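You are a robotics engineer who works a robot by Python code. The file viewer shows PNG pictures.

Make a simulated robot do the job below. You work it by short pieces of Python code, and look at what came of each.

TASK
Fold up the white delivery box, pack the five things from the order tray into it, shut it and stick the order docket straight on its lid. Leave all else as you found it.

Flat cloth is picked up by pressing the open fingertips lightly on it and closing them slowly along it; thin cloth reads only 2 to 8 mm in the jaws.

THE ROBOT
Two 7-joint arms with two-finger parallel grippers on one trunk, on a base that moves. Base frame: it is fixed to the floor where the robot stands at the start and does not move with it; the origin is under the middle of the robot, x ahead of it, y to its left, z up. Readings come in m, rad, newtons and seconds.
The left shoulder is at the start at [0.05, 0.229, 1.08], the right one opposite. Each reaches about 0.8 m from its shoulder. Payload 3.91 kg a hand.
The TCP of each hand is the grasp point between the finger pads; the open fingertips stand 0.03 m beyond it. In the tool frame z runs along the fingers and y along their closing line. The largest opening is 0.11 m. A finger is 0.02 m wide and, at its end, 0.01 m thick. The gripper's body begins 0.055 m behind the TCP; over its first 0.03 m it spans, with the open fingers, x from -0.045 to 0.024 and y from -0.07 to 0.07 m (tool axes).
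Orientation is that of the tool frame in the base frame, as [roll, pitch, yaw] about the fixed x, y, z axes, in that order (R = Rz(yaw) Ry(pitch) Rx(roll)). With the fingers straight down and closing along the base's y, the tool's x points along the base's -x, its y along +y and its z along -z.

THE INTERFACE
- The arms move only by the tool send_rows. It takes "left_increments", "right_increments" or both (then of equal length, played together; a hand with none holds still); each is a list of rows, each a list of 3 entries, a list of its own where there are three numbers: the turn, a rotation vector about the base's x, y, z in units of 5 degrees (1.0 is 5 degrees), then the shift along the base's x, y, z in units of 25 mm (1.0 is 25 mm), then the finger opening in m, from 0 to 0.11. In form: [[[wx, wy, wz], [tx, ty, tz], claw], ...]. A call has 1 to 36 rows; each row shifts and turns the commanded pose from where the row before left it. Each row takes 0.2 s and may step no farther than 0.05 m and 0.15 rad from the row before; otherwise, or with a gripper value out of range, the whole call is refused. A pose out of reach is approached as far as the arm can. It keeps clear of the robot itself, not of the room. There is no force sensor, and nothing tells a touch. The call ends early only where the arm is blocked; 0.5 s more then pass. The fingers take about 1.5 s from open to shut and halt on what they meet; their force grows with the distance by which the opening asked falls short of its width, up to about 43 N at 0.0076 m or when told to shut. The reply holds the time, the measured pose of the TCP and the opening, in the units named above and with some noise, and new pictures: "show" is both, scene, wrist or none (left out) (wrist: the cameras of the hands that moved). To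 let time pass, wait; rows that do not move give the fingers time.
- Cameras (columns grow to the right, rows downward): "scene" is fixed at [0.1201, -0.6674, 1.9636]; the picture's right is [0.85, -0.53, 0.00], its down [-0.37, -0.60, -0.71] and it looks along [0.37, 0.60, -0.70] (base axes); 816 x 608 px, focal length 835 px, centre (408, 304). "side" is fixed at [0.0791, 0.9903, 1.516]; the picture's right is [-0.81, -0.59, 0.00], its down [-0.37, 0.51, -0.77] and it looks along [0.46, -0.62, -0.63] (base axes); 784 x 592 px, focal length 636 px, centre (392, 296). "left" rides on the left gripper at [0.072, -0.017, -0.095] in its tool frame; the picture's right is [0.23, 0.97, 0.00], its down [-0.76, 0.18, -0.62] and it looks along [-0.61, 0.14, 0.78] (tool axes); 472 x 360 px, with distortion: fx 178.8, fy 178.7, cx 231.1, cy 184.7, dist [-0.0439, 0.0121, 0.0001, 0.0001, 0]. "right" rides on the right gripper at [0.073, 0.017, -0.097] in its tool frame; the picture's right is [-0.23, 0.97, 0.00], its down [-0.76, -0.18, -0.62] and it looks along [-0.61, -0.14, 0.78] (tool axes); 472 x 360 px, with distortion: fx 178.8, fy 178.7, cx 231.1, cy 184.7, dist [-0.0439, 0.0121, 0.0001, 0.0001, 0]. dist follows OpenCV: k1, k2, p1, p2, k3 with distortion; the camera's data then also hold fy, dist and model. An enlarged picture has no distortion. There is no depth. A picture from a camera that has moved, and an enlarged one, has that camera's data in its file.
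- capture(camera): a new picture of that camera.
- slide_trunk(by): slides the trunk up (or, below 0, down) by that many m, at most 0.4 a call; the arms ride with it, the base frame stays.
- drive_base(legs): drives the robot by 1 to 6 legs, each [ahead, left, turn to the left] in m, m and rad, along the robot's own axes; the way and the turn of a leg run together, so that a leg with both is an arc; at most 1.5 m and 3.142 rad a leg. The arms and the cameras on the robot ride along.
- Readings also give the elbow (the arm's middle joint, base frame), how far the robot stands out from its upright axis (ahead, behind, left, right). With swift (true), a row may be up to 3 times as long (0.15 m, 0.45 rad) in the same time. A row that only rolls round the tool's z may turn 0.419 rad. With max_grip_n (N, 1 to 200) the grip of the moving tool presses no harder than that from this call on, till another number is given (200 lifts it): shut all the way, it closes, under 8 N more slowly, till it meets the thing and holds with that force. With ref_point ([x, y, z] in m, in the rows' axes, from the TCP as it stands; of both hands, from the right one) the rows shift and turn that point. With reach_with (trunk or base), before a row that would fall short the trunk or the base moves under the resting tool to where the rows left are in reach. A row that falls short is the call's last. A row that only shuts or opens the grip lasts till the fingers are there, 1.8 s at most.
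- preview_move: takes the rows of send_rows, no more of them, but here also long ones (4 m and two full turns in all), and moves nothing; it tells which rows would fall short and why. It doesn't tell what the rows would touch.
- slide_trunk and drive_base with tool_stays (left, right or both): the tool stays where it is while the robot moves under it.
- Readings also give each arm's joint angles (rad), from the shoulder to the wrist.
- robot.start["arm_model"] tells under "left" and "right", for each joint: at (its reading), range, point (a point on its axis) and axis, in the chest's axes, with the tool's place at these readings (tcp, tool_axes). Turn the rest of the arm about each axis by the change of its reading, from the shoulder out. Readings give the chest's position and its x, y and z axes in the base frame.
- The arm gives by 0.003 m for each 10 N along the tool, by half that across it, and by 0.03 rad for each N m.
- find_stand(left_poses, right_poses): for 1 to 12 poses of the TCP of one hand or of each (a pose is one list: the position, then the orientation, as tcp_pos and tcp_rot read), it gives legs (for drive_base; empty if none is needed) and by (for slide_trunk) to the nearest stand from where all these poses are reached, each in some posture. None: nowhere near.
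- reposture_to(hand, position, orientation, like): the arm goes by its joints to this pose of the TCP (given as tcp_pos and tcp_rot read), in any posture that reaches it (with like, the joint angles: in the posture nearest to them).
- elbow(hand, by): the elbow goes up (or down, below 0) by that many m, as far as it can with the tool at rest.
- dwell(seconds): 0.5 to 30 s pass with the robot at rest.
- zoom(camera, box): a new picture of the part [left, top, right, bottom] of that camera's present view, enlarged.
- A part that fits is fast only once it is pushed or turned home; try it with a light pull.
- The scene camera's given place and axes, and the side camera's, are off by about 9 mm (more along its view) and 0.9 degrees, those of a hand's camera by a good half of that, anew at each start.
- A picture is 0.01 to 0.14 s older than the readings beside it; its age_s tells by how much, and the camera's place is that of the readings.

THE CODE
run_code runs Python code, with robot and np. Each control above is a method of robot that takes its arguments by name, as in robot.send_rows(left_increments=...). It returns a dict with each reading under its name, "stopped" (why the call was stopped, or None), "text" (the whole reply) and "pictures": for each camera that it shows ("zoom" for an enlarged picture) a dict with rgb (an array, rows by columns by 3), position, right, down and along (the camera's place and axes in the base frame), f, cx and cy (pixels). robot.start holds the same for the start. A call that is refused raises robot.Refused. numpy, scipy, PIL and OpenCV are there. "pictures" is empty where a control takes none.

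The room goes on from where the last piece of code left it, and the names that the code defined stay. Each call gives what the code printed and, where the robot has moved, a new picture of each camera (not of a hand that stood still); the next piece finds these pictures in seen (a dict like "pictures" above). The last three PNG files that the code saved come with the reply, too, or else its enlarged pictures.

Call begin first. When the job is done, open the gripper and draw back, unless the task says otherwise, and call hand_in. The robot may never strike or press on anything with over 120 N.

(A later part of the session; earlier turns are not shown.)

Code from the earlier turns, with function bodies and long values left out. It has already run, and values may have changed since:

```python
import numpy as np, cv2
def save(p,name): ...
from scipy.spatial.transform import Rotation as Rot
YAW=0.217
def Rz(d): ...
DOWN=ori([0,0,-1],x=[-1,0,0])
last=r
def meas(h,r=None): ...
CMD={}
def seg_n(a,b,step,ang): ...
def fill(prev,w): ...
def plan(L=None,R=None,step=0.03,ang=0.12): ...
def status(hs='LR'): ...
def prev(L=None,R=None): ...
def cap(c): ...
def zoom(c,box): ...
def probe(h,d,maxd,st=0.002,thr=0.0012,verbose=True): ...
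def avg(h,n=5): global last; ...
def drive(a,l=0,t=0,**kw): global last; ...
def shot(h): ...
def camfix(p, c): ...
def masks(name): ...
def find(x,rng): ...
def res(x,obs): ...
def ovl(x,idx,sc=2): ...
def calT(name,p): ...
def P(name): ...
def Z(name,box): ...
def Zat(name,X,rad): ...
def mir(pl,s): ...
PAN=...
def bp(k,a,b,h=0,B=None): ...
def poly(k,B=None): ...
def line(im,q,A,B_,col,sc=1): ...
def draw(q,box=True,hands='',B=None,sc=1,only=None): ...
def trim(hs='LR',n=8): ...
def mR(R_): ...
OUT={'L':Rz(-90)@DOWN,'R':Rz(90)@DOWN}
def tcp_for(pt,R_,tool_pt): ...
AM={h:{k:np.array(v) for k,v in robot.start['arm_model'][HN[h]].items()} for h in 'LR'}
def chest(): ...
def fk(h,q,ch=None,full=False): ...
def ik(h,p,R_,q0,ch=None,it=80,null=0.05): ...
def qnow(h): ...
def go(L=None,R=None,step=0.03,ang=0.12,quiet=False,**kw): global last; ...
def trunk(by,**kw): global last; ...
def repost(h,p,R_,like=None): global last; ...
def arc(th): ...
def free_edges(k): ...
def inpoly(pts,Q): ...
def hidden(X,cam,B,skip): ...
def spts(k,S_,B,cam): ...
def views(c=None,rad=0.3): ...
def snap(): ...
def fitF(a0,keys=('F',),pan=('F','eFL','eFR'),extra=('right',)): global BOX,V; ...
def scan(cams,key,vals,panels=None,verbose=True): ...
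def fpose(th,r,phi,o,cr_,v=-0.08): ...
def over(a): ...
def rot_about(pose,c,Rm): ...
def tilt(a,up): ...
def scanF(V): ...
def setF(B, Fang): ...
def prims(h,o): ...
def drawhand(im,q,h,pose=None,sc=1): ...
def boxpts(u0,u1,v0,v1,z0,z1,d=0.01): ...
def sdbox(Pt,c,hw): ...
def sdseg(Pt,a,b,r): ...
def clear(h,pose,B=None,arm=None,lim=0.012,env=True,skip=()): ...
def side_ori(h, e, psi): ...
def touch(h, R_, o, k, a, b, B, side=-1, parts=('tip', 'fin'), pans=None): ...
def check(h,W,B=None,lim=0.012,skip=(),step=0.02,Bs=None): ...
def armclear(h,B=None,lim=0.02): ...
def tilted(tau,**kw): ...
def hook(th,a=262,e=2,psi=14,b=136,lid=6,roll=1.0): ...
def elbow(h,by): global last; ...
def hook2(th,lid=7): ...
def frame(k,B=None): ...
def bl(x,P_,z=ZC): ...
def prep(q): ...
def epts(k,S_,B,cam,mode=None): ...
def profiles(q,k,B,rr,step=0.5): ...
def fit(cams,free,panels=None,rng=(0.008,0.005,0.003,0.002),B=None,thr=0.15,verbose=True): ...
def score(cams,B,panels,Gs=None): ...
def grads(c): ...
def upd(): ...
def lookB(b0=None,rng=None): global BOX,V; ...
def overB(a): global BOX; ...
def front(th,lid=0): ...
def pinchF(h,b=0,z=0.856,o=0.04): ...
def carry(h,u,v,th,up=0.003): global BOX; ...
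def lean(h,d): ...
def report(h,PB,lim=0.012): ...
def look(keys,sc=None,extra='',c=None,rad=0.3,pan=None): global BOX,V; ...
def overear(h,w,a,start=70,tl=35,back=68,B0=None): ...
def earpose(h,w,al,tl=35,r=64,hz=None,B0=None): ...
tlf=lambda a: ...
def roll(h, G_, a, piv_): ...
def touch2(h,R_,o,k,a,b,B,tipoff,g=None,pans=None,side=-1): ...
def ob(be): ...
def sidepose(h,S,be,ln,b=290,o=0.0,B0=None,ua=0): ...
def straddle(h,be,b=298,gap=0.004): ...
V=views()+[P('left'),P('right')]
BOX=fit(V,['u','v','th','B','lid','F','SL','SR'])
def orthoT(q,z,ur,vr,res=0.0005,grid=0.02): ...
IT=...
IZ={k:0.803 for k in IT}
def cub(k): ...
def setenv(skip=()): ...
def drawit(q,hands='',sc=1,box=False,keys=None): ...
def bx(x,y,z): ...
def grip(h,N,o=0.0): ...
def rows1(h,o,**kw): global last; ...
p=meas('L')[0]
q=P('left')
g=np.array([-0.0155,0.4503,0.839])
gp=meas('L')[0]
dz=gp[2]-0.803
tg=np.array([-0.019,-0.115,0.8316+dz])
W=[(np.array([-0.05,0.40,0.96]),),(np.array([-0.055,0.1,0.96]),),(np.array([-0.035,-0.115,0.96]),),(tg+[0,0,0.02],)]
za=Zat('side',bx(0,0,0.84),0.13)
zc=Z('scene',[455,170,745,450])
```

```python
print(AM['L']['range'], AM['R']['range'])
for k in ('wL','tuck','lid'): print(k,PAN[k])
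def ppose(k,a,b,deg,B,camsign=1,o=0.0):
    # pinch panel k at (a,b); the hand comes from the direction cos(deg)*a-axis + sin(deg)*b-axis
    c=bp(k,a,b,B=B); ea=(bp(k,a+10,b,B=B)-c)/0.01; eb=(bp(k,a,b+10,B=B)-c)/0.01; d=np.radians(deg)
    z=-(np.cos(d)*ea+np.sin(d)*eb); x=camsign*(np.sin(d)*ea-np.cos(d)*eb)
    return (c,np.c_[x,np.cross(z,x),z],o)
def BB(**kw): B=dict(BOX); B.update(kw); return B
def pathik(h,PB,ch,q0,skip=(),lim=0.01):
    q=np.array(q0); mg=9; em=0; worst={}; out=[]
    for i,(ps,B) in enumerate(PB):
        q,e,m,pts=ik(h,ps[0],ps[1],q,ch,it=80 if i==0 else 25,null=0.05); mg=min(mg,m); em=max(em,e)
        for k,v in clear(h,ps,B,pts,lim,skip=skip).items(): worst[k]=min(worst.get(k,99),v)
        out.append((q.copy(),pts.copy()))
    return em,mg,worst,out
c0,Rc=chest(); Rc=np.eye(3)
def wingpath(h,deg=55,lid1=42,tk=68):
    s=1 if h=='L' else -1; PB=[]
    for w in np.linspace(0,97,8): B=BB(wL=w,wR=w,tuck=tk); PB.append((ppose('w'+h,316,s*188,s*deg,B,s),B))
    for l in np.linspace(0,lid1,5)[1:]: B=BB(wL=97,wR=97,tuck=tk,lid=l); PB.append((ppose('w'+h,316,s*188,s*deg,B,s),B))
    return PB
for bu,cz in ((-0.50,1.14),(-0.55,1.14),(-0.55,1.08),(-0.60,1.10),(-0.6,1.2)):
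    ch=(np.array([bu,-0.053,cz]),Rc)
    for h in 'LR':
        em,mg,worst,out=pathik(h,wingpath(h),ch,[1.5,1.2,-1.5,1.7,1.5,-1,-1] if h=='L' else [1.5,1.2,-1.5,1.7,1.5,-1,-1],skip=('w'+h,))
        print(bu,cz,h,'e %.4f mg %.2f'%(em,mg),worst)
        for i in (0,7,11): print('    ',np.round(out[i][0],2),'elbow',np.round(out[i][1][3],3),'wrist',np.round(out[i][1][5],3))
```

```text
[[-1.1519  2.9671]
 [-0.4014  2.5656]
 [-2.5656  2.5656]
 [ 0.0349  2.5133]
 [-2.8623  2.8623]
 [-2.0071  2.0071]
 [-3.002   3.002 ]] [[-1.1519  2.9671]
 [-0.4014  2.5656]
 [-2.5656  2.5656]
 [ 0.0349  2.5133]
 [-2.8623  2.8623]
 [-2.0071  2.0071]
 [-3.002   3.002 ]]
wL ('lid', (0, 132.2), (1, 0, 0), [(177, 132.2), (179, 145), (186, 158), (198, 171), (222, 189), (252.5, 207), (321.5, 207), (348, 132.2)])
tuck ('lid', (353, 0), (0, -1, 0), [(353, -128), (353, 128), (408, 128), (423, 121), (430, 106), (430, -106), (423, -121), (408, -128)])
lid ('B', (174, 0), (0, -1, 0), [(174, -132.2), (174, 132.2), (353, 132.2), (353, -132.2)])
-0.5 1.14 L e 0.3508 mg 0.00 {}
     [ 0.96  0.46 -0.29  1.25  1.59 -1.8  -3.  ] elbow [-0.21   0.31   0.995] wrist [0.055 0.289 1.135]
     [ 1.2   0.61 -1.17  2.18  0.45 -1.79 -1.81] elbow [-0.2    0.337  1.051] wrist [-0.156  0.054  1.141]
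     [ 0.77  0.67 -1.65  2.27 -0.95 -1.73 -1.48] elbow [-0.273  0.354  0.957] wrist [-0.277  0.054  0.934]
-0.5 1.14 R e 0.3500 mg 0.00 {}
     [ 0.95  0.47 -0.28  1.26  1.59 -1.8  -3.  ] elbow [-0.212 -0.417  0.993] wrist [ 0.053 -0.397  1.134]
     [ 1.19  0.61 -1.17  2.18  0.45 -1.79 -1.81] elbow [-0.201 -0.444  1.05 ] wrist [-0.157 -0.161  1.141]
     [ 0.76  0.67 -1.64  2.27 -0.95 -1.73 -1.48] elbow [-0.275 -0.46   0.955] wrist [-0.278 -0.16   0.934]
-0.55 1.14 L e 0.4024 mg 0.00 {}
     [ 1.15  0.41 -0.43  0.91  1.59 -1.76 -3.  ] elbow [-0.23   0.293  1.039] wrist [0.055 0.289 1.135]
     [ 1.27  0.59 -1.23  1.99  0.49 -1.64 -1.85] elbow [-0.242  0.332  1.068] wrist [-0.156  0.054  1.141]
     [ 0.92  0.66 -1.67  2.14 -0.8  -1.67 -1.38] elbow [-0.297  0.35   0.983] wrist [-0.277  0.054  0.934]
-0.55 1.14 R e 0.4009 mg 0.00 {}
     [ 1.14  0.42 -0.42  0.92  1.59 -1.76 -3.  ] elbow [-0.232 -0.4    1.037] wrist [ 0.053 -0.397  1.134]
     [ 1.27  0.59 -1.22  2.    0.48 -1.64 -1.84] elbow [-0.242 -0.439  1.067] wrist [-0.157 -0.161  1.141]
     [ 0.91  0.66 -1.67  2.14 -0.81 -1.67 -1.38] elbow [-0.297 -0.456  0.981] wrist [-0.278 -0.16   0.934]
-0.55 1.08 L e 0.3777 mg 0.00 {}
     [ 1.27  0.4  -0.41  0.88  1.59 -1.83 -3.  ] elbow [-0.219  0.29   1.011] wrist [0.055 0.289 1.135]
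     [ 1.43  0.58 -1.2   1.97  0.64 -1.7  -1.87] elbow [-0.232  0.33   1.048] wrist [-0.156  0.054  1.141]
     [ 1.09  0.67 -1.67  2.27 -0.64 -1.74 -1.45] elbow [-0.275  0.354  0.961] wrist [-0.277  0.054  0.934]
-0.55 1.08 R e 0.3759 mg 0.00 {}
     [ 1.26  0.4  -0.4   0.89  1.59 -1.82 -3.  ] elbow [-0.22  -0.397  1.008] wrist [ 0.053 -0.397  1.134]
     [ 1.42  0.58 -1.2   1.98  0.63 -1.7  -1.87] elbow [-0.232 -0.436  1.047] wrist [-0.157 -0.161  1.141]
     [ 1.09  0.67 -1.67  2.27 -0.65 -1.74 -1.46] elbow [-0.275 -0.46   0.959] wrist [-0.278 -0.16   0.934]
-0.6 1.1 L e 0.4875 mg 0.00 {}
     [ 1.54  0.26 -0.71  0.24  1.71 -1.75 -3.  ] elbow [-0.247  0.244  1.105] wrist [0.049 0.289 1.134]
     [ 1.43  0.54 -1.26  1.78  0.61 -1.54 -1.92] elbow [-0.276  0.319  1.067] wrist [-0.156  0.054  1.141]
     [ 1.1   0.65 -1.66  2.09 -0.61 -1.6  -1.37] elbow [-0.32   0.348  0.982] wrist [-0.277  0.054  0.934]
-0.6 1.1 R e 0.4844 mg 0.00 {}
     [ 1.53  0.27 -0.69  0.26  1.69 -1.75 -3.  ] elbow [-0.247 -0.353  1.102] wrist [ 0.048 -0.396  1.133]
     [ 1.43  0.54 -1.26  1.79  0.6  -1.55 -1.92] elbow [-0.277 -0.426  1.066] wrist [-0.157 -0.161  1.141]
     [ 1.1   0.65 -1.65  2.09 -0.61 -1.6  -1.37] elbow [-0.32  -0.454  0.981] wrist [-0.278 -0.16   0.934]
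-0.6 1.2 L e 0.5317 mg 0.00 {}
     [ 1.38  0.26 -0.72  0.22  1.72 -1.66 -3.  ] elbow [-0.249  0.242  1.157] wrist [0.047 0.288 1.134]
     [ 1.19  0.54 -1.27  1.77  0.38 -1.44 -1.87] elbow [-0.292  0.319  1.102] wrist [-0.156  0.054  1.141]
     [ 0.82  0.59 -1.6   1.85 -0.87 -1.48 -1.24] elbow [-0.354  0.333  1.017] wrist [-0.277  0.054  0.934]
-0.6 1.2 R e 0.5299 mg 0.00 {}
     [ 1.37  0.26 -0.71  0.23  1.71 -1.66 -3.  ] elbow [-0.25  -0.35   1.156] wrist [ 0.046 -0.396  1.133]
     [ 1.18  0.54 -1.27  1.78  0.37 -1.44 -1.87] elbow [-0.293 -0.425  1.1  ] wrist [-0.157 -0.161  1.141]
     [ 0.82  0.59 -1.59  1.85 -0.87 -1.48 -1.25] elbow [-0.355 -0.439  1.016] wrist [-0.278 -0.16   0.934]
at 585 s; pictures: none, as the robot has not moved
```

```python
def wingpath(h,deg=55,cs=1,lid1=42,tk=68,a=316,b=188):
    s=1 if h=='L' else -1; PB=[]
    for w in np.linspace(0,97,8): B=BB(wL=w,wR=w,tuck=tk); PB.append((ppose('w'+h,a,s*b,s*deg,B,s*cs),B))
    for l in np.linspace(0,lid1,5)[1:]: B=BB(wL=97,wR=97,tuck=tk,lid=l); PB.append((ppose('w'+h,a,s*b,s*deg,B,s*cs),B))
    return PB
import time; t0=time.time()
for bu,cz in ((-0.52,1.14),(-0.55,1.22)):
    ch=(np.array([bu,-0.053,cz]),Rc)
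    for deg,cs in ((45,1),(70,1),(35,-1),(45,-1),(55,-1)):
        h='L'
        em,mg,worst,out=pathik(h,wingpath(h,deg,cs),ch,[1.5,0.8,-1.2,1.2,1.5,-1.7,-2.5 if cs>0 else 0.3],skip=('w'+h,),lim=0.015)
        print(bu,cz,deg,cs,'e %.4f mg %.2f'%(em,mg),worst)
        for i in (0,7,11): print('    ',np.round(out[i][0],2),'elbow',np.round(out[i][1][3],3),'wrist',np.round(out[i][1][5],3))
print(time.time()-t0)
```

```text
-0.52 1.14 45 1 e 0.3574 mg 0.00 {'tuck:rail': 7.0, 'tuck:body': 11.2}
     [ 1.12  0.5  -0.53  1.15  1.58 -1.77 -3.  ] elbow [-0.214  0.317  1.036] wrist [0.056 0.267 1.16 ]
     [ 1.38  0.61 -1.27  2.02  0.75 -1.7  -1.79] elbow [-0.209  0.339  1.095] wrist [-0.134  0.056  1.166]
     [ 1.04  0.67 -1.77  2.3  -0.58 -1.78 -1.38] elbow [-0.253  0.354  1.007] wrist [-0.278  0.057  0.967]
-0.52 1.14 70 1 e 0.3870 mg 0.00 {'F:bump': -0.6, 'eFL:bump': 5.5, 'SL:bump': 9.7, 'spL:bump': 1.4, 'IL:bump': 0.8}
     [ 0.93  0.34 -0.08  1.09  1.59 -1.82 -3.  ] elbow [-0.224  0.278  0.98 ] wrist [0.053 0.312 1.091]
     [ 0.85  0.5  -0.95  2.18 -0.07 -1.68 -2.07] elbow [-0.253  0.31   0.963] wrist [-0.18   0.051  1.098]
     [ 0.49  0.62 -1.36  2.06 -1.34 -1.48 -1.43] elbow [-0.342  0.341  0.91 ] wrist [-0.265  0.052  0.886]
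-0.52 1.14 35 -1 e 0.0000 mg 0.14 {'tuck:rail': -4.0, 'tuck:body': 5.5, 'tuck:bump': -3.5, 'tuck:mnt': 10.2}
     [ 1.38  0.64 -1.06  1.16  1.82 -1.6  -1.04] elbow [-0.213  0.347  1.101] wrist [0.057 0.242 1.181]
     [ 1.48  0.61 -1.32  1.92  1.   -1.68  1.33] elbow [-0.205  0.337  1.122] wrist [-0.108  0.059  1.186]
     [ 1.22  0.67 -1.84  2.36 -0.26 -1.79  1.84] elbow [-0.232  0.354  1.048] wrist [-0.273  0.06   1.   ]
-0.52 1.14 45 -1 e 0.0000 mg 0.15 {'tuck:rail': 7.0, 'tuck:bump': 0.1, 'tuck:body': 11.2}
     [ 1.3   0.66 -0.98  1.15  1.92 -1.55 -1.09] elbow [-0.222  0.354  1.083] wrist [0.056 0.268 1.16 ]
     [ 1.38  0.61 -1.27  2.02  0.75 -1.7   1.35] elbow [-0.209  0.339  1.096] wrist [-0.134  0.056  1.166]
     [ 1.04  0.67 -1.77  2.3  -0.58 -1.79  1.76] elbow [-0.252  0.354  1.007] wrist [-0.278  0.057  0.967]
-0.52 1.14 55 -1 e 0.0000 mg 0.19 {'tuck:bump': 7.0}
     [ 1.22  0.68 -0.91  1.13  2.04 -1.5  -1.16] elbow [-0.229  0.358  1.066] wrist [0.055 0.289 1.135]
     [ 1.24  0.61 -1.21  2.11  0.48 -1.72  1.33] elbow [-0.216  0.337  1.061] wrist [-0.156  0.054  1.141]
     [ 0.85  0.67 -1.67  2.22 -0.88 -1.72  1.71] elbow [-0.279  0.353  0.97 ] wrist [-0.277  0.054  0.934]
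-0.55 1.22 45 1 e 0.4255 mg 0.00 {'tuck:rail': 7.0, 'tuck:body': 11.2}
     [ 1.11  0.45 -0.65  0.91  1.58 -1.64 -3.  ] elbow [-0.239  0.301  1.108] wrist [0.055 0.267 1.16 ]
     [ 1.3   0.61 -1.42  1.89  0.62 -1.49 -1.75] elbow [-0.243  0.336  1.152] wrist [-0.134  0.056  1.166]
     [ 0.95  0.62 -1.83  2.03 -0.66 -1.64 -1.21] elbow [-0.289  0.342  1.063] wrist [-0.278  0.057  0.967]
-0.55 1.22 70 1 e 0.4796 mg 0.00 {'F:bump': -0.6, 'eFL:bump': 5.5, 'SL:bump': 9.7, 'spL:bump': 1.4, 'IL:bump': 0.8}
     [ 0.98  0.33 -0.2   0.73  1.59 -1.73 -3.  ] elbow [-0.244  0.271  1.071] wrist [0.053 0.312 1.091]
     [ 0.53  0.37 -0.79  2.   -0.31 -1.38 -2.19] elbow [-0.338  0.275  0.974] wrist [-0.18   0.051  1.098]
     [ 0.18  0.44 -1.    1.73 -1.64 -1.17 -1.19] elbow [-0.438  0.292  0.938] wrist [-0.265  0.052  0.886]
-0.55 1.22 35 -1 e 0.0000 mg 0.36 {'tuck:rail': -4.0, 'tuck:body': 5.5, 'tuck:bump': -3.5, 'tuck:mnt': 10.2}
     [ 1.29  0.54 -1.09  0.94  1.76 -1.51 -1.22] elbow [-0.233  0.319  1.153] wrist [0.057 0.242 1.181]
     [ 1.25  0.56 -1.28  1.8   0.78 -1.57  1.25] elbow [-0.24   0.326  1.14 ] wrist [-0.108  0.059  1.186]
     [ 0.91  0.67 -1.69  2.11 -0.48 -1.56  1.81] elbow [-0.3    0.353  1.061] wrist [-0.273  0.06   1.   ]
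-0.55 1.22 45 -1 e 0.0000 mg 0.38 {'tuck:rail': 7.0, 'tuck:bump': 0.1, 'tuck:body': 11.2}
     [ 1.23  0.55 -1.02  0.9   1.88 -1.49 -1.31] elbow [-0.239  0.323  1.139] wrist [0.056 0.268 1.16 ]
     [ 1.13  0.57 -1.22  1.89  0.51 -1.58  1.26] elbow [-0.252  0.327  1.11 ] wrist [-0.134  0.056  1.166]
     [ 0.77  0.65 -1.62  2.03 -0.76 -1.54  1.82] elbow [-0.321  0.347  1.033] wrist [-0.278  0.057  0.967]
-0.55 1.22 55 -1 e 0.0000 mg 0.41 {'tuck:bump': 7.0}
     [ 1.17  0.55 -0.94  0.84  1.99 -1.49 -1.39] elbow [-0.243  0.323  1.125] wrist [0.055 0.289 1.135]
     [ 0.95  0.55 -1.11  1.96  0.22 -1.56  1.21] elbow [-0.271  0.321  1.068] wrist [-0.156  0.054  1.141]
     [ 0.58  0.61 -1.48  1.92 -1.05 -1.47  1.83] elbow [-0.352  0.338  1.   ] wrist [-0.277  0.054  0.934]
9.38435173034668
at 585 s; pictures: none, as the robot has not moved
```

```python
def tuckpath(h,deg,cs,a=405,b=85,t1=105):
    s=1 if h=='L' else -1; PB=[]
    for w in np.linspace(0,t1,9): B=BB(tuck=w); PB.append((ppose('tuck',a,s*b,s*deg,B,s*cs),B))
    return PB
for bu,cz in ((-0.55,1.22),):
    ch=(np.array([bu,-0.053,cz]),Rc)
    for deg,cs in ((20,1),(20,-1),(40,1),(40,-1),(60,1),(60,-1),(80,1),(80,-1)):
        h='R'; PB=tuckpath(h,deg,cs,b=100 if deg>30 else 85)
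        best=None
        for q7 in (-2,0,2):
            r=pathik(h,PB,ch,[1.7,0.6,-1.2,1.0,1.5,-1.7,q7],skip=('tuck',),lim=0.015)
            if best is None or (r[1]-10*r[0])>(best[1]-10*best[0]): best=r
        em,mg,worst,out=best
        print(bu,cz,deg,cs,'e %.4f mg %.2f'%(em,mg),worst,'xtool',np.round(PB[0][0][1][:,0],2))
        for i in (0,4,8): print('    ',np.round(out[i][0],2),'elbow',np.round(out[i][1][3],3),'wrist',np.round(out[i][1][5],3))
```

```text
-0.55 1.22 20 1 e 0.0000 mg 0.26 {} xtool [0.01 0.94 0.34]
     [ 1.56  0.27 -1.24  0.88  1.66 -1.64  2.2 ] elbow [-0.196 -0.347  1.224] wrist [ 0.059 -0.204  1.292]
     [ 1.32  0.71 -1.3   1.92  0.76 -1.06  2.71] elbow [-0.259 -0.47   1.164] wrist [-0.127 -0.203  1.209]
     [ 0.25  0.33 -0.56  1.87 -0.86 -0.3   2.7 ] elbow [-0.411 -0.372  0.936] wrist [-0.174 -0.203  1.011]
-0.55 1.22 20 -1 e 0.0000 mg 0.38 {} xtool [-0.01 -0.94 -0.34]
     [ 1.57  0.27 -1.26  0.88  1.68 -1.63 -0.94] elbow [-0.196 -0.348  1.226] wrist [ 0.059 -0.204  1.292]
     [ 1.39  0.72 -1.39  1.92  0.77 -1.02 -0.38] elbow [-0.258 -0.472  1.18 ] wrist [-0.127 -0.203  1.209]
     [ 0.82  0.7  -1.35  1.87 -1.01 -0.84  0.27] elbow [-0.313 -0.466  1.053] wrist [-0.174 -0.203  1.011]
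-0.55 1.22 40 1 e 0.0000 mg 0.49 {} xtool [0.02 0.76 0.64]
     [ 1.42  0.41 -1.07  0.96  1.82 -1.52  2.12] elbow [-0.211 -0.389  1.185] wrist [ 0.058 -0.276  1.259]
     [ 1.11  0.82 -1.08  1.85  1.18 -0.73  2.19] elbow [-0.295 -0.497  1.129] wrist [-0.101 -0.275  1.188]
     [ 0.41  0.62 -0.67  1.8  -0.04  0.04  2.2 ] elbow [-0.383 -0.453  0.988] wrist [-0.142 -0.275  1.018]
-0.55 1.22 40 -1 e 0.0000 mg 0.48 {} xtool [-0.02 -0.76 -0.64]
     [ 1.42  0.41 -1.06  0.96  1.81 -1.52 -1.02] elbow [-0.21  -0.389  1.184] wrist [ 0.058 -0.276  1.259]
     [ 1.1   0.82 -1.07  1.85  1.18 -0.73 -0.95] elbow [-0.296 -0.497  1.127] wrist [-0.101 -0.275  1.188]
     [ 0.41  0.62 -0.67  1.8  -0.02  0.04 -0.95] elbow [-0.383 -0.453  0.988] wrist [-0.142 -0.275  1.018]
-0.55 1.22 60 1 e 0.0000 mg 0.60 {} xtool [0.03 0.5  0.86]
     [ 1.27  0.46 -0.93  0.98  2.03 -1.4   1.99] elbow [-0.225 -0.406  1.147] wrist [ 0.056 -0.318  1.208]
     [ 0.89  0.74 -0.8   1.65  1.79 -0.78  1.47] elbow [-0.305 -0.479  1.081] wrist [-0.062 -0.318  1.156]
     [ 0.41  0.47 -0.39  1.61  2.04 -0.68  0.05] elbow [-0.371 -0.417  0.972] wrist [-0.093 -0.318  1.029]
-0.55 1.22 60 -1 e 0.0000 mg 0.01 {} xtool [-0.03 -0.5  -0.86]
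     [ 1.26  0.45 -0.9   0.98  2.   -1.41 -1.14] elbow [-0.225 -0.404  1.144] wrist [ 0.056 -0.318  1.208]
     [ 0.88  0.72 -0.77  1.65  1.77 -0.8  -1.66] elbow [-0.305 -0.476  1.076] wrist [-0.062 -0.318  1.156]
     [ 0.36  0.29 -0.18  1.61  1.79 -0.86 -2.99] elbow [-0.378 -0.368  0.948] wrist [-0.093 -0.318  1.029]
-0.55 1.22 80 1 e 0.0000 mg 0.64 {'wR:bump': 11.3} xtool [0.03 0.17 0.98]
     [ 1.11  0.44 -0.76  0.94  2.22 -1.36  1.83] elbow [-0.237 -0.402  1.105] wrist [ 0.054 -0.341  1.146]
     [ 0.81  0.55 -0.58  1.36  2.11 -1.12  1.05] elbow [-0.292 -0.433  1.046] wrist [-0.014 -0.34   1.116]
     [ 0.6   0.42 -0.38  1.34  2.09 -1.15 -0.01] elbow [-0.323 -0.402  0.995] wrist [-0.032 -0.34   1.044]
-0.55 1.22 80 -1 e 0.0170 mg 0.00 {'wR:cam': -6.7, 'wR:stalk': 14.4} xtool [-0.03 -0.17 -0.98]
     [ 1.1   0.43 -0.72  0.94  2.19 -1.37 -1.3 ] elbow [-0.237 -0.399  1.102] wrist [ 0.054 -0.341  1.146]
     [ 0.8   0.53 -0.55  1.36  2.08 -1.14 -2.08] elbow [-0.292 -0.429  1.042] wrist [-0.014 -0.34   1.116]
     [ 0.55  0.18 -0.05  1.34  1.75 -1.39 -3.  ] elbow [-0.324 -0.338  0.97 ] wrist [-0.032 -0.34   1.044]
at 585 s; pictures: none, as the robot has not moved
```

```python
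trunk(1.22-chest()[0][2])
c=chest()[0]
drive(-0.55-c[0],-0.053-c[1],-(last['robot x, y, heading'][2]-YAW))
status()
look(['u','v','th','B','lid','tuck','wL','wR'],rad=0.33)
save(draw(V[0]),'a.png'); save(draw(V[1]),'b.png')
```

```text
chest [-0.4326  0.0334  1.2222]
base T [-0.5494 -0.0544  0.    ] 0.0
L p [-0.2149  0.2106  1.0751] err mm [0. 0. 0.] deg [0. 0. 0.] open 0.0506 q [ 1.41  1.2  -1.23  2.28  1.66 -1.76  1.08]
R p [-0.2709 -0.508   1.0937] err mm [0. 0. 0.] deg [0. 0. 0.] open 0.0394 q [ 1.72  1.81 -1.47  2.14  1.67 -1.79 -0.44]
{'u': -0.0459, 'v': -0.0527, 'th': -0.3, 'B': 89.1, 'lid': -0.8, 'tuck': 0.1, 'wL': 0.9, 'wR': -0.2} med mm 0.25 {'F': 53, 'tuck': 135, 'wL': 91, 'SL': 38, 'IL': 28, 'eFR': 4, 'wR': 78, 'SR': 35, 'IR': 22, 'eBL': 15, 'eFL': 7}
at 588 s; pictures: scene, right, left, side, a.png, b.png
```

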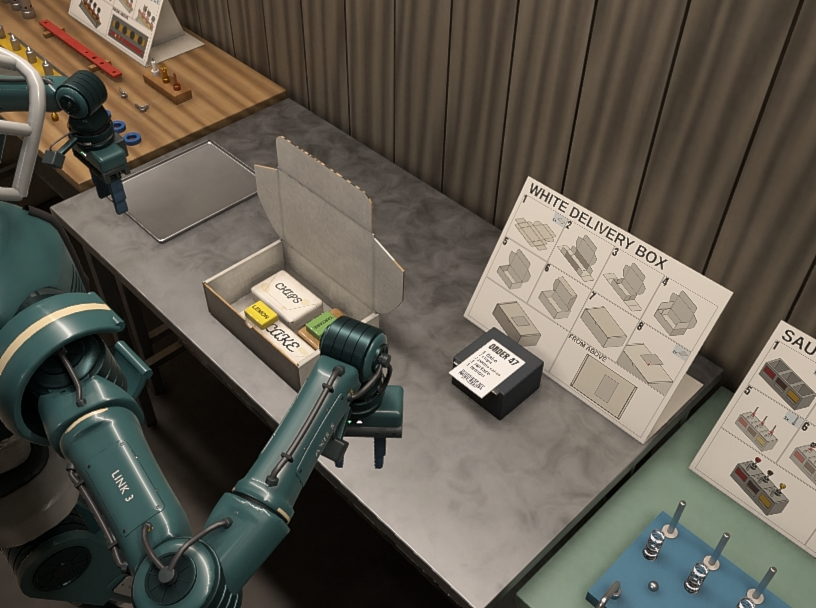

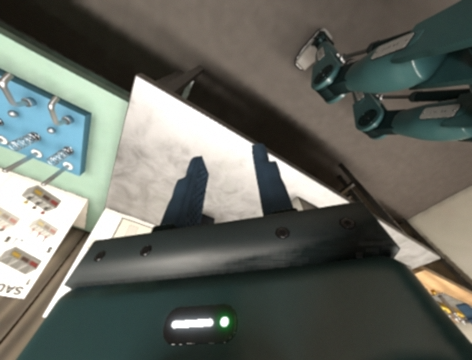

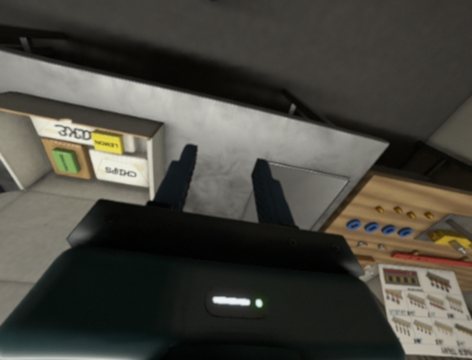

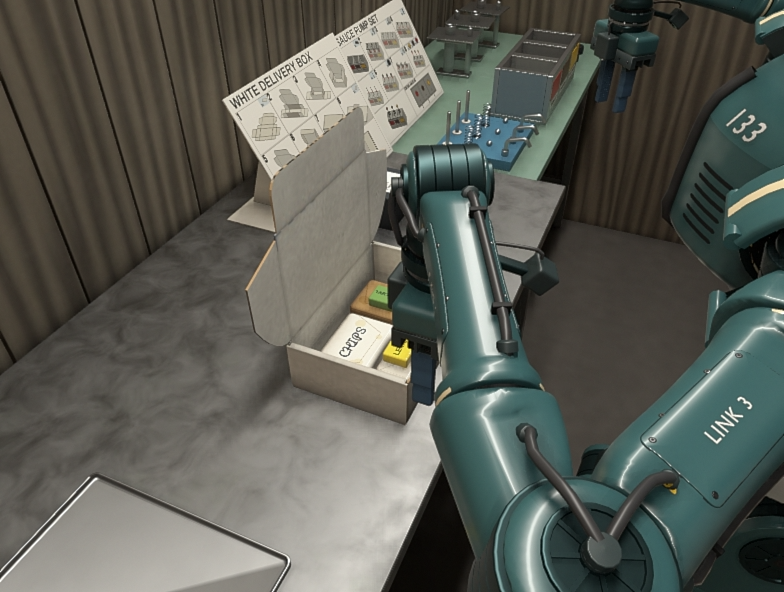

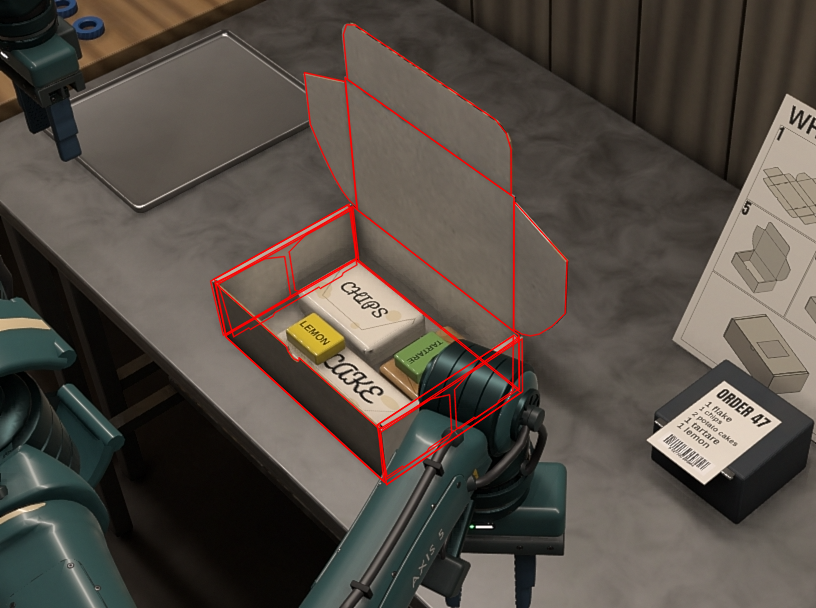

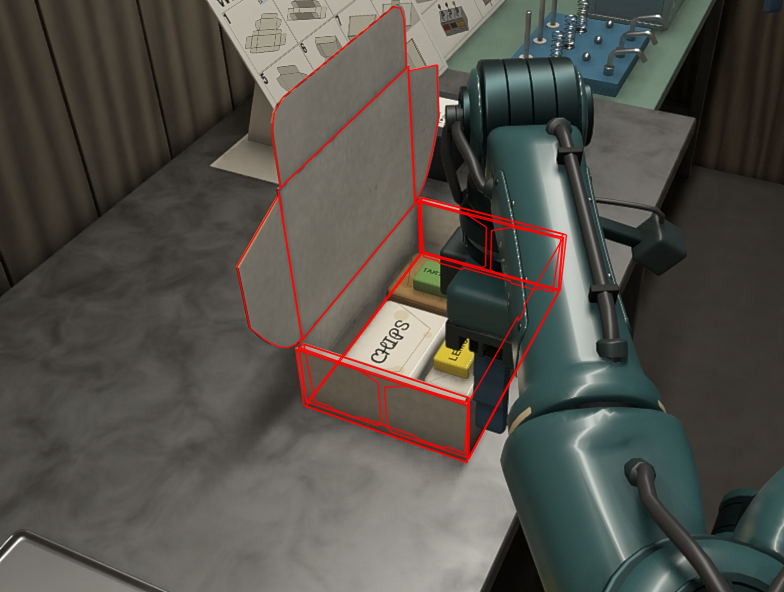

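```python
def back(ps,d,o=None): return (ps[0]-ps[1][:,2]*d,ps[1],ps[2] if o is None else o)
tp=ppose('tuck',402,-106,-63,BOX,-1,0.03); print(tp)
pre=back(tp,0.075)
mid=(np.array([-0.12,-0.36,1.13]),Rz(180)@DOWN@np.eye(3),0.03)
m1=(np.array([-0.16,-0.42,1.12]),Rz(-45)@DOWN,0.03)
for W in ([ (np.array([-0.15,-0.42,1.12]),OUT['R'],0.03),(np.array([-0.08,-0.33,1.15]),Rz(180)@DOWN),pre],[ (np.array([-0.15,-0.42,1.12]),DOWN,0.03),(np.array([-0.08,-0.33,1.15]),OUT['L']),pre]):
    check('R',W,lim=0.03)
check('L',[(np.array([-0.12,0.52,0.98]),OUT['L'],0.03)])
```

```text
(array([ 0.0535, -0.1593,  1.1107]), array([[ 0.0268,  0.9911, -0.0073],
       [ 0.4506, -0.0056,  0.8879],
       [ 0.8875, -0.0271, -0.4506]]), 0.03)
R ik err 0.3886 margin 0.00 q [ 1.15  0.37 -0.31  0.9   1.62 -1.77 -3.  ] elbow [-0.226 -0.387  1.121] {'tuck:tip': 25.1}
R ik err 0.0000 margin 0.21 q [ 1.46  0.63 -1.28  0.89  2.43 -1.42  1.81] elbow [-0.239 -0.447  1.199] {'tuck:tip': 25.1}
L ik err 0.0000 margin 0.25 q [ 1.25  1.35 -1.34  1.28  1.53 -1.48 -1.65] elbow [-0.416  0.476  1.199] {}
at 588 s; pictures: none, as the robot has not moved
```

```python
def ppose(k,a,b,deg,B,camsign=1,o=0.0):
    c=bp(k,a,b,B=B); ea=bp(k,a+10,b,B=B)-c; eb=bp(k,a,b+10,B=B)-c; ea/=np.linalg.norm(ea); eb/=np.linalg.norm(eb); d=np.radians(deg)
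    z=-(np.cos(d)*ea+np.sin(d)*eb); x=camsign*(np.sin(d)*ea-np.cos(d)*eb)
    return (c,Rot.from_matrix(np.c_[x,np.cross(z,x),z]).as_matrix(),o)
tp=ppose('tuck',402,-106,-63,BOX,-1,0.03); pre=back(tp,0.075)
go(L=[(np.array([-0.12,0.52,0.98]),OUT['L'],0.03)],R=[(np.array([-0.15,-0.42,1.12]),DOWN,0.03),(np.array([-0.08,-0.33,1.15]),OUT['L']),pre])
trim('R',6); go(R=[back(tp,0.07)])
look(['u','v','th','B','lid','tuck','wL','wR'],rad=0.33,extra='R')
save(draw(V[0],hands='R'),'a.png'); save(draw(V[1],hands='R'),'b.png'); save(draw(V[2],hands='R',sc=2),'c.png')
```

```text
L p [-0.1198  0.5179  0.978 ] err mm [ 0.2 -2.1 -2. ] deg [0.2 0.  0.1] open 0.0298 q [ 1.31  1.36 -1.4   1.29  1.54 -1.47 -1.64]
R p [ 0.0554 -0.2271  1.1457] err mm [ 1.3 -0.9  1.1] deg [-0.3  0.1 -0.2] open 0.0299 q [ 1.44  0.61 -1.2   0.89  2.37 -1.44  1.84]
trim R [ 1.2 -0.1  0.6] [-0.23  0.03 -0.13] sd [0.5 0.8 0.8]
R p [ 0.0535 -0.2211  1.1414] err mm [-0.5  0.6 -1. ] deg [-0.2  0.  -0.1] open 0.0299 q [ 1.43  0.61 -1.2   0.91  2.36 -1.43  1.85]
{'u': -0.0459, 'v': -0.0524, 'th': -0.3, 'B': 89.5, 'lid': -1.2, 'tuck': 0.1, 'wL': 1.2, 'wR': -0.4} med mm 0.26 {'F': 85, 'tuck': 161, 'wL': 137, 'SL': 63, 'IL': 53, 'eFR': 13, 'wR': 66, 'eBL': 15, 'eFL': 2, 'SR': 29, 'IR': 18}
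at 602 s; pictures: scene, right, left, side, a.png, b.png, c.png
```

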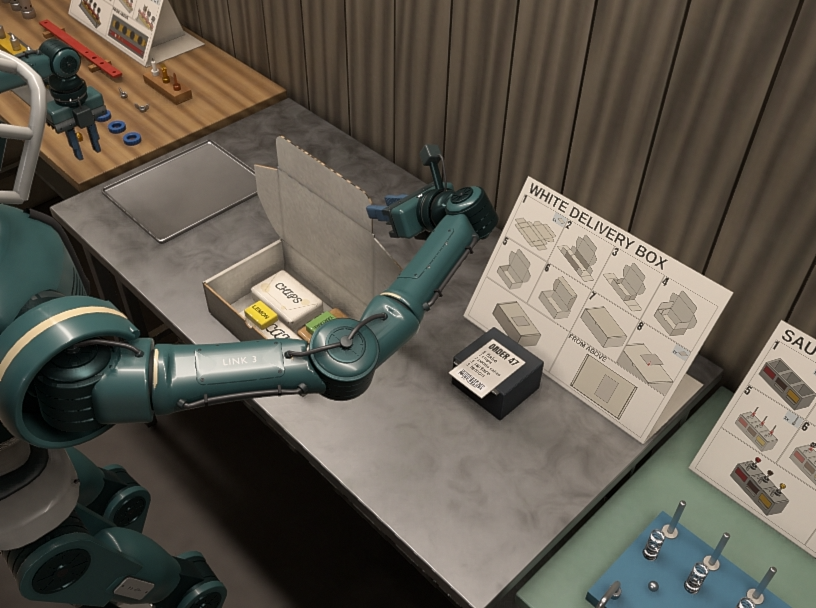

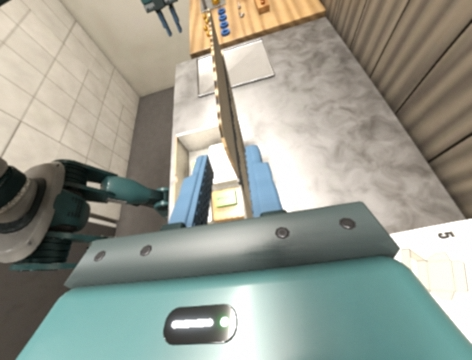

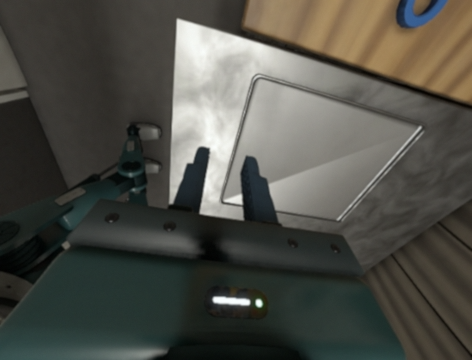

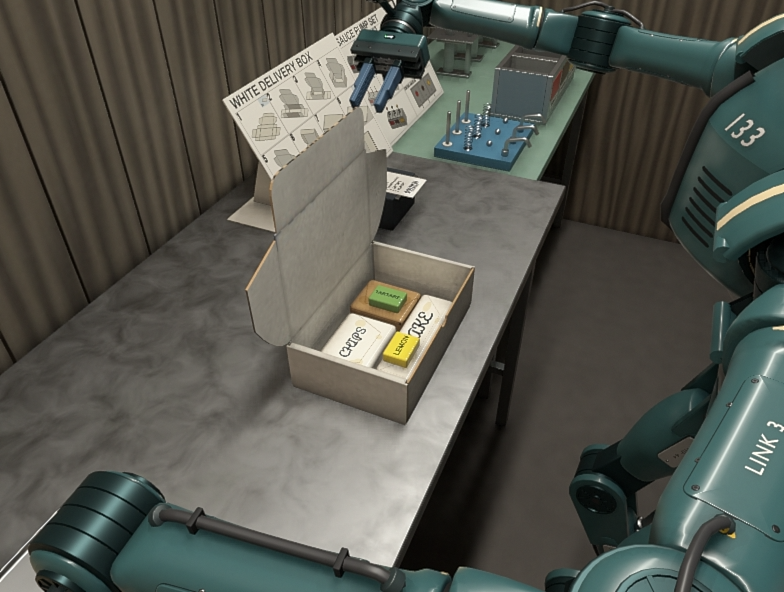

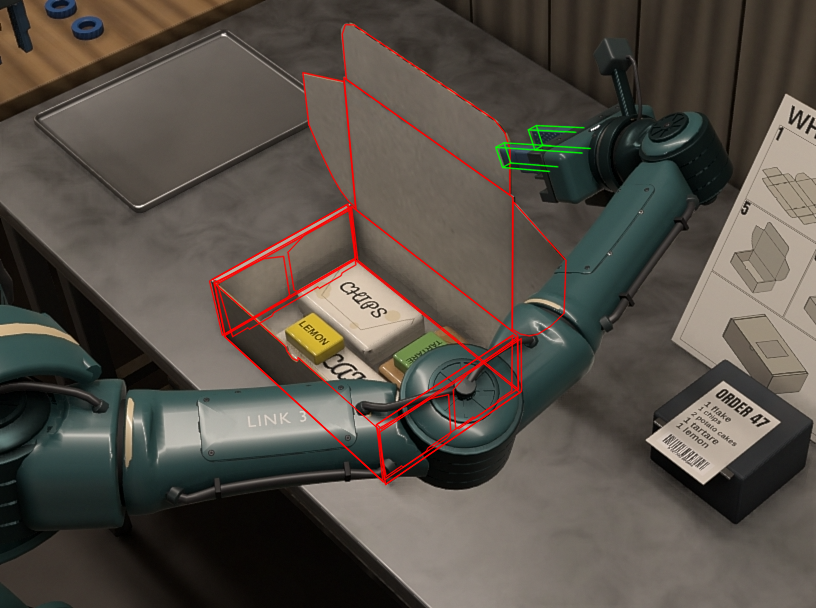

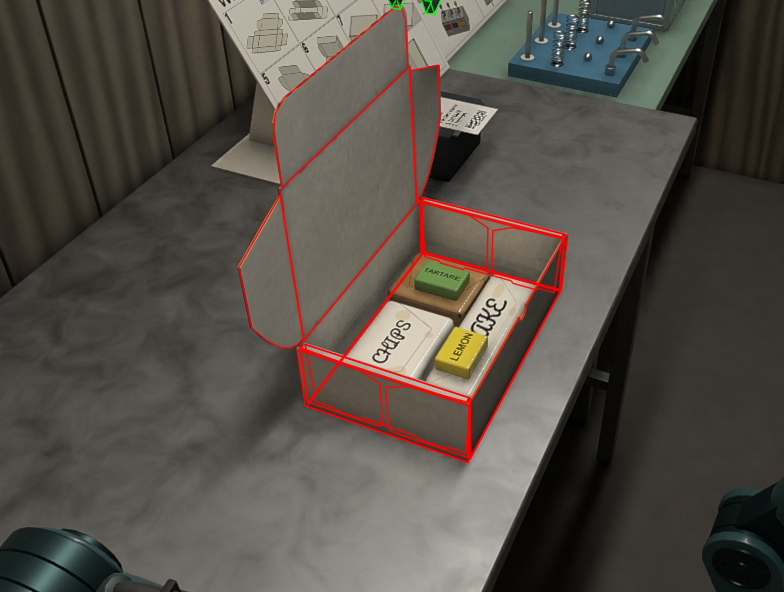

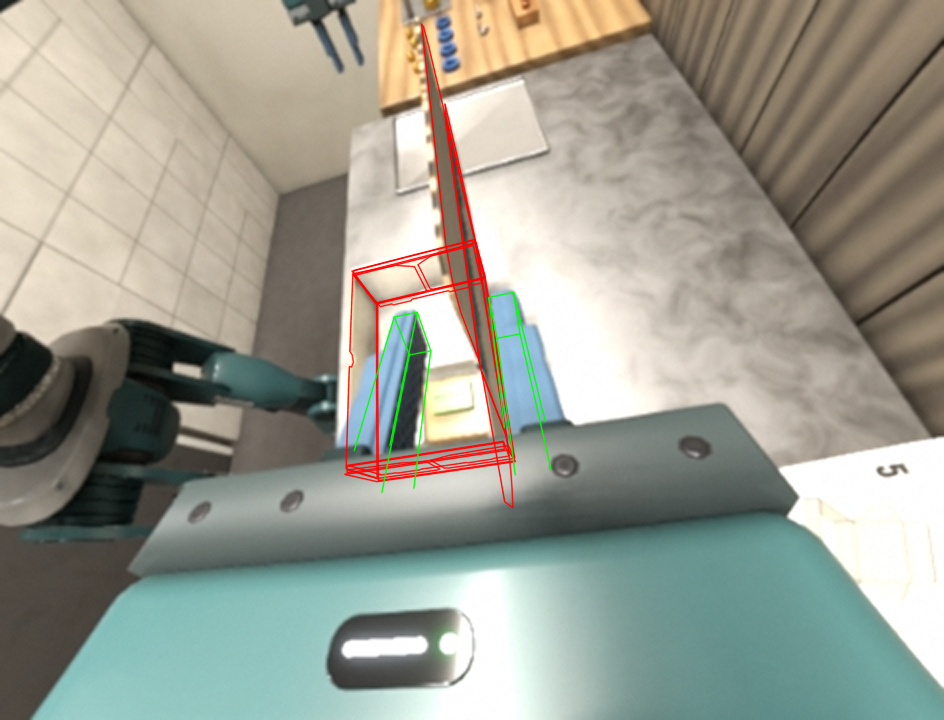

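```python
tp=ppose('tuck',402,-106,-63,BOX,-1,0.03)
go(R=[back(tp,0.0)],step=0.012)
rows1('R',0.012); rows1('R',0.0); 
B0=dict(BOX)
def tk(t): B=dict(B0); B['tuck']=t; return ppose('tuck',402,-106,-63,B,-1,0.0)
go(R=[tk(t) for t in np.linspace(3,30,10)],ang=0.06)
BOX['tuck']=30
look(['u','v','th','B','lid','tuck'],rad=0.33)
save(draw(V[0],hands='R'),'a.png'); save(draw(V[1],hands='R'),'b.png')
```

```text
R p [ 0.0519 -0.1601  1.1108] err mm [-1.4 -1.2  0.1] deg [-0.2 -0.  -0.1] open 0.0299 q [ 1.38  0.55 -1.23  0.99  2.34 -1.28  1.88]
R p [ 0.0521 -0.1605  1.1107] err mm [-1.3 -1.6  0. ] deg [ 0.2  0.4 -0.1] open 0.0118 q [ 1.37  0.55 -1.23  0.98  2.34 -1.28  1.88]
R p [ 0.052  -0.1603  1.1108] err mm [-1.4 -1.3  0.1] deg [ 0.2 -0.1  0.1] open 0.0023 q [ 1.37  0.55 -1.23  0.99  2.34 -1.28  1.88]
R p [ 0.0286 -0.1582  1.1037] err mm [-0.1  0.6 -1.8] deg [0.1 0.7 0.7] open 0.0022 q [ 1.23  0.74 -1.15  1.4   2.21 -0.92  1.58]
{'u': -0.0402, 'v': -0.0516, 'th': -0.0, 'B': 83.9, 'lid': 9.6, 'tuck': 24.1} med mm 0.31 {'tuck': 108, 'wL': 69, 'SL': 8, 'IL': 23, 'eBL': 10, 'eFL': 11, 'eFR': 9, 'wR': 39, 'SR': 8, 'IR': 14}
at 607 s; pictures: scene, right, side, a.png, b.png
```

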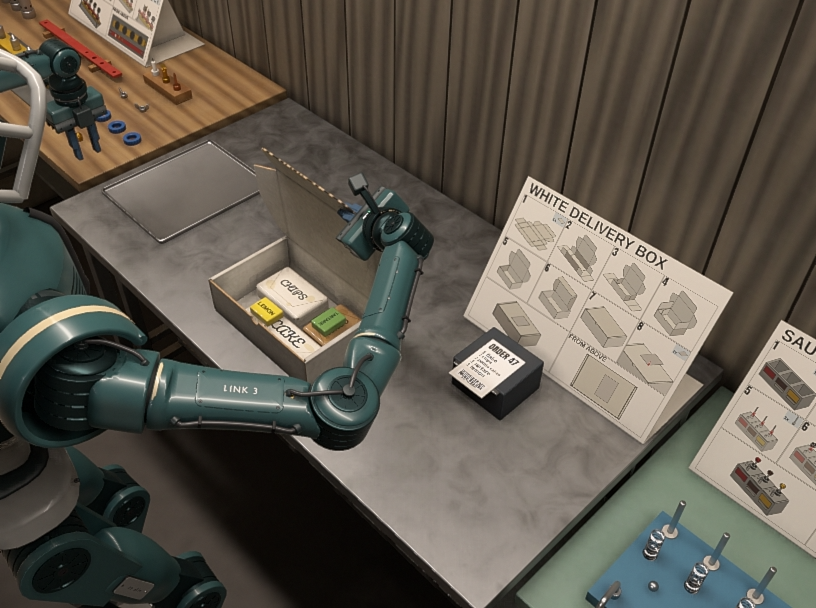

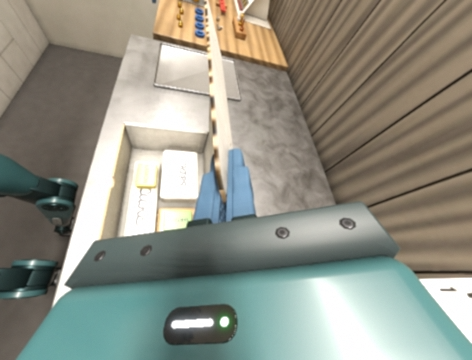

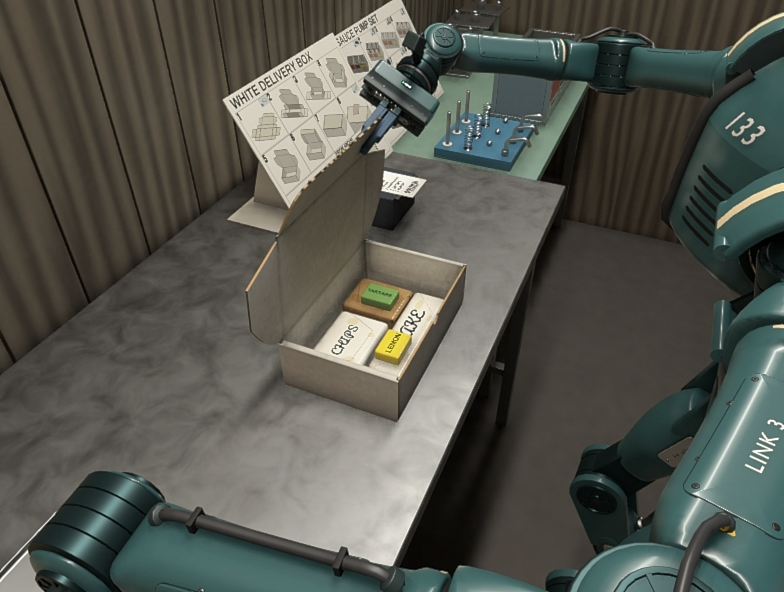

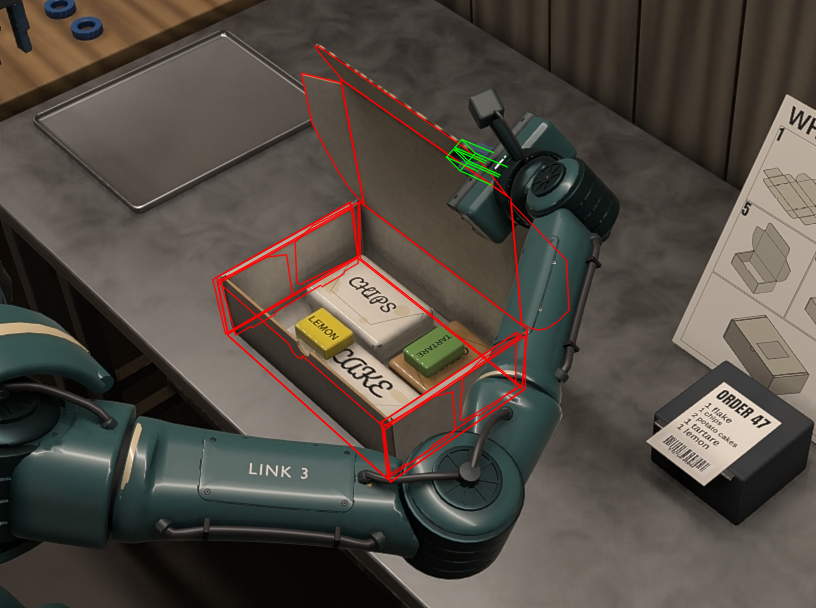

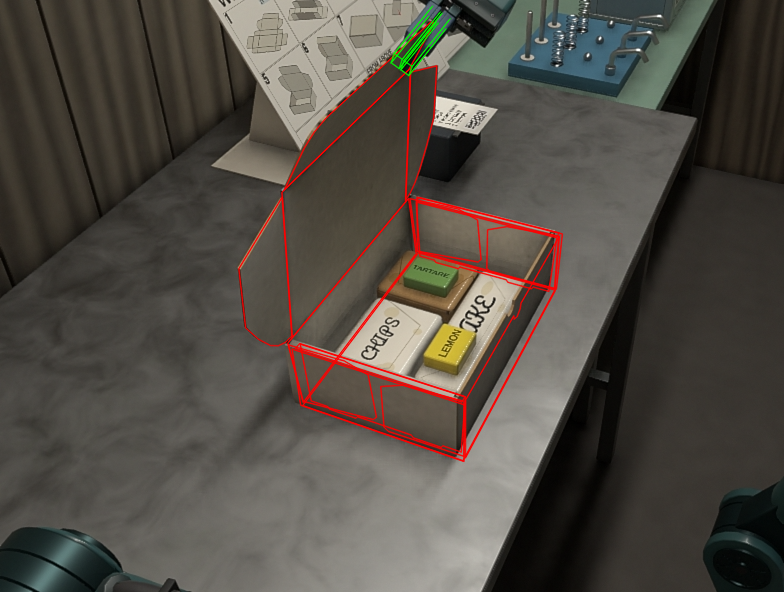

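```python
BOX.update(u=-0.032,v=-0.0524,th=-0.3,B=89,lid=4.5,tuck=24)
BOX=fit(V,['u','v','th','B','lid','tuck','F','z','ry'])
save(draw(V[0],hands='R'),'a.png'); save(draw(V[1],hands='R'),'b.png')
```

```text
{'u': -0.0324, 'v': -0.0524, 'th': 0.0, 'B': 89.5, 'lid': 4.1, 'tuck': 24.4, 'F': 91.1, 'z': 0.8002, 'ry': 0.2} med mm 0.25 {'F': 99, 'tuck': 107, 'wL': 70, 'SL': 33, 'IL': 26, 'SR': 37, 'IR': 25, 'eBL': 15, 'eFL': 4, 'eFR': 10, 'wR': 40}
at 607 s; pictures: a.png, b.png
```

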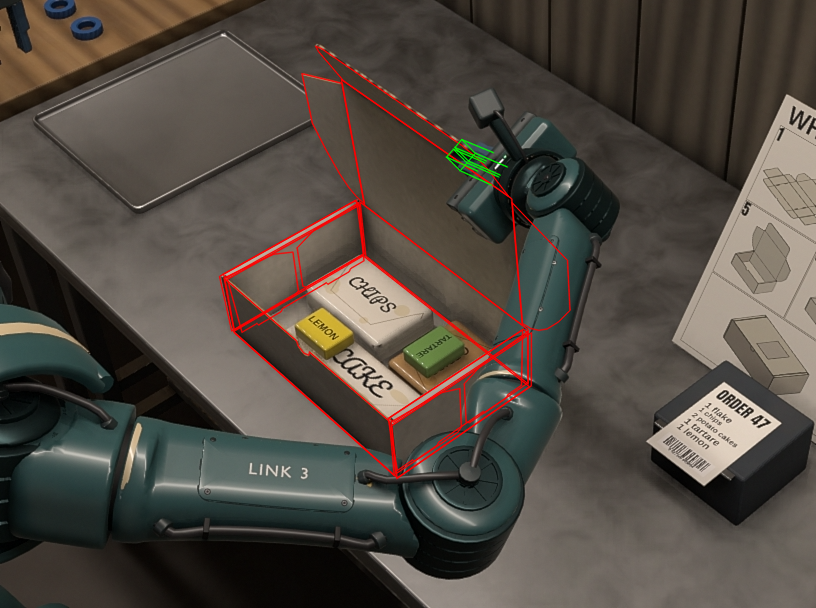

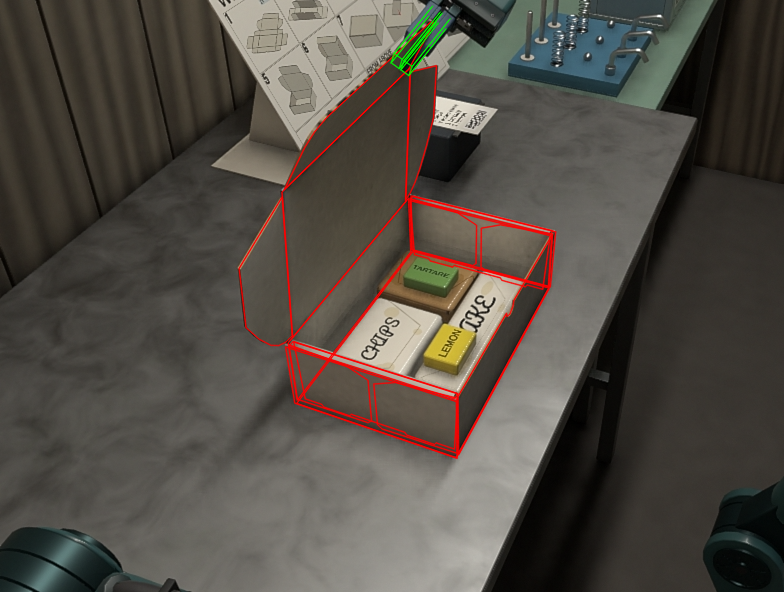

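```python
IT0={k:list(v) for k,v in IT.items()}
ITB={k:(np.array(IT[k][:2])-[-0.0468,-0.0532]) for k in IT}   # things in box coordinates
def upit():
    for k in IT: IT[k][:2]=bx(ITB[k][0],ITB[k][1],0)[:2]
    setenv()
BOX.update(z=0.8005,ry=0.0); upit()
pf=pinchF('L',100,0.878,0.024)
W=[(np.array([-0.13,0.2,0.98]),OUT['L'],0.024),(pf[0]+[0,0,0.06],pf[1],0.024)]
check('L',W+[pf],lim=0.02,skip=('F',))
go(L=W); trim('L',4); go(L=[(pf[0]+[0,0,0.05],pf[1],0.024)]); go(L=[pf],step=0.012)
rows1('L',0.01); rows1('L',0.0)
look(['u','v','th','B','lid','tuck','F'],rad=0.33)
# turn about the crease as it now stands
cr=bp('tuck',353,0,1.2); ax=bp('tuck',353,100)-bp('tuck',353,0); ax/=np.linalg.norm(ax)
P0=(CMD['R'][0].copy(),CMD['R'][1].copy()); t0_=BOX['tuck']
def tkr(t):
    p_,R_=rot_about(P0,cr,Rot.from_rotvec(-ax*np.radians(t-t0_)).as_matrix()); return (p_,R_,0.0)
print(tkr(70)[0],ppose('tuck',402,-106,-63,BB(tuck=70),-1)[0])
```

```text
L ik err 0.0000 margin 0.45 q [ 1.18  0.54 -1.56  1.74  1.21 -1.44 -0.35] elbow [-0.243  0.319  1.114] {'flake:tip': 16.8}
L p [-0.1203  0.046   0.9348] err mm [ 3.4 -1.1 -3.2] deg [ 0.2 -0.2  0.2] open 0.0248 q [ 1.26  0.55 -1.48  1.8   1.29 -1.56 -0.33]
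trim L [ 2.7 -1.8 -2. ] [ 0.16 -0.26  0.14] sd [0.3 1.  0.8]
L p [-0.1239  0.0481  0.9279] err mm [-0.1  1.1 -0.1] deg [-0.2  0.   0.1] open 0.0248 q [ 1.26  0.56 -1.5   1.81  1.29 -1.53 -0.32]
L p [-0.1244  0.0479  0.8794] err mm [-0.7  0.9  1.4] deg [-0.2  0.   0.1] open 0.0248 q [ 1.18  0.55 -1.55  1.74  1.21 -1.45 -0.35]
L p [-0.1241  0.0477  0.8791] err mm [-0.4  0.7  1.1] deg [-0.2  0.1  0.1] open 0.0092 q [ 1.18  0.55 -1.55  1.74  1.21 -1.45 -0.35]
L p [-0.1248  0.0486  0.8803] err mm [-1.   1.6  2.3] deg [-0.2  0.   0.1] open 0.0026 q [ 1.18  0.55 -1.55  1.74  1.21 -1.45 -0.35]
{'u': -0.0326, 'v': -0.0519, 'th': 0.0, 'B': 89.4, 'lid': 3.9, 'tuck': 24.7, 'F': 91.4} med mm 0.26 {'F': 59, 'tuck': 110, 'wL': 70, 'SL': 17, 'IL': 28, 'SR': 37, 'IR': 30, 'eBL': 15, 'eFL': 2, 'eFR': 4, 'wR': 42}
[ 0.0036 -0.1588  1.078 ] [ 0.0027 -0.1578  1.0768]
at 617 s; pictures: scene, left, side, 807_zoom.png, 808_zoom.png
```

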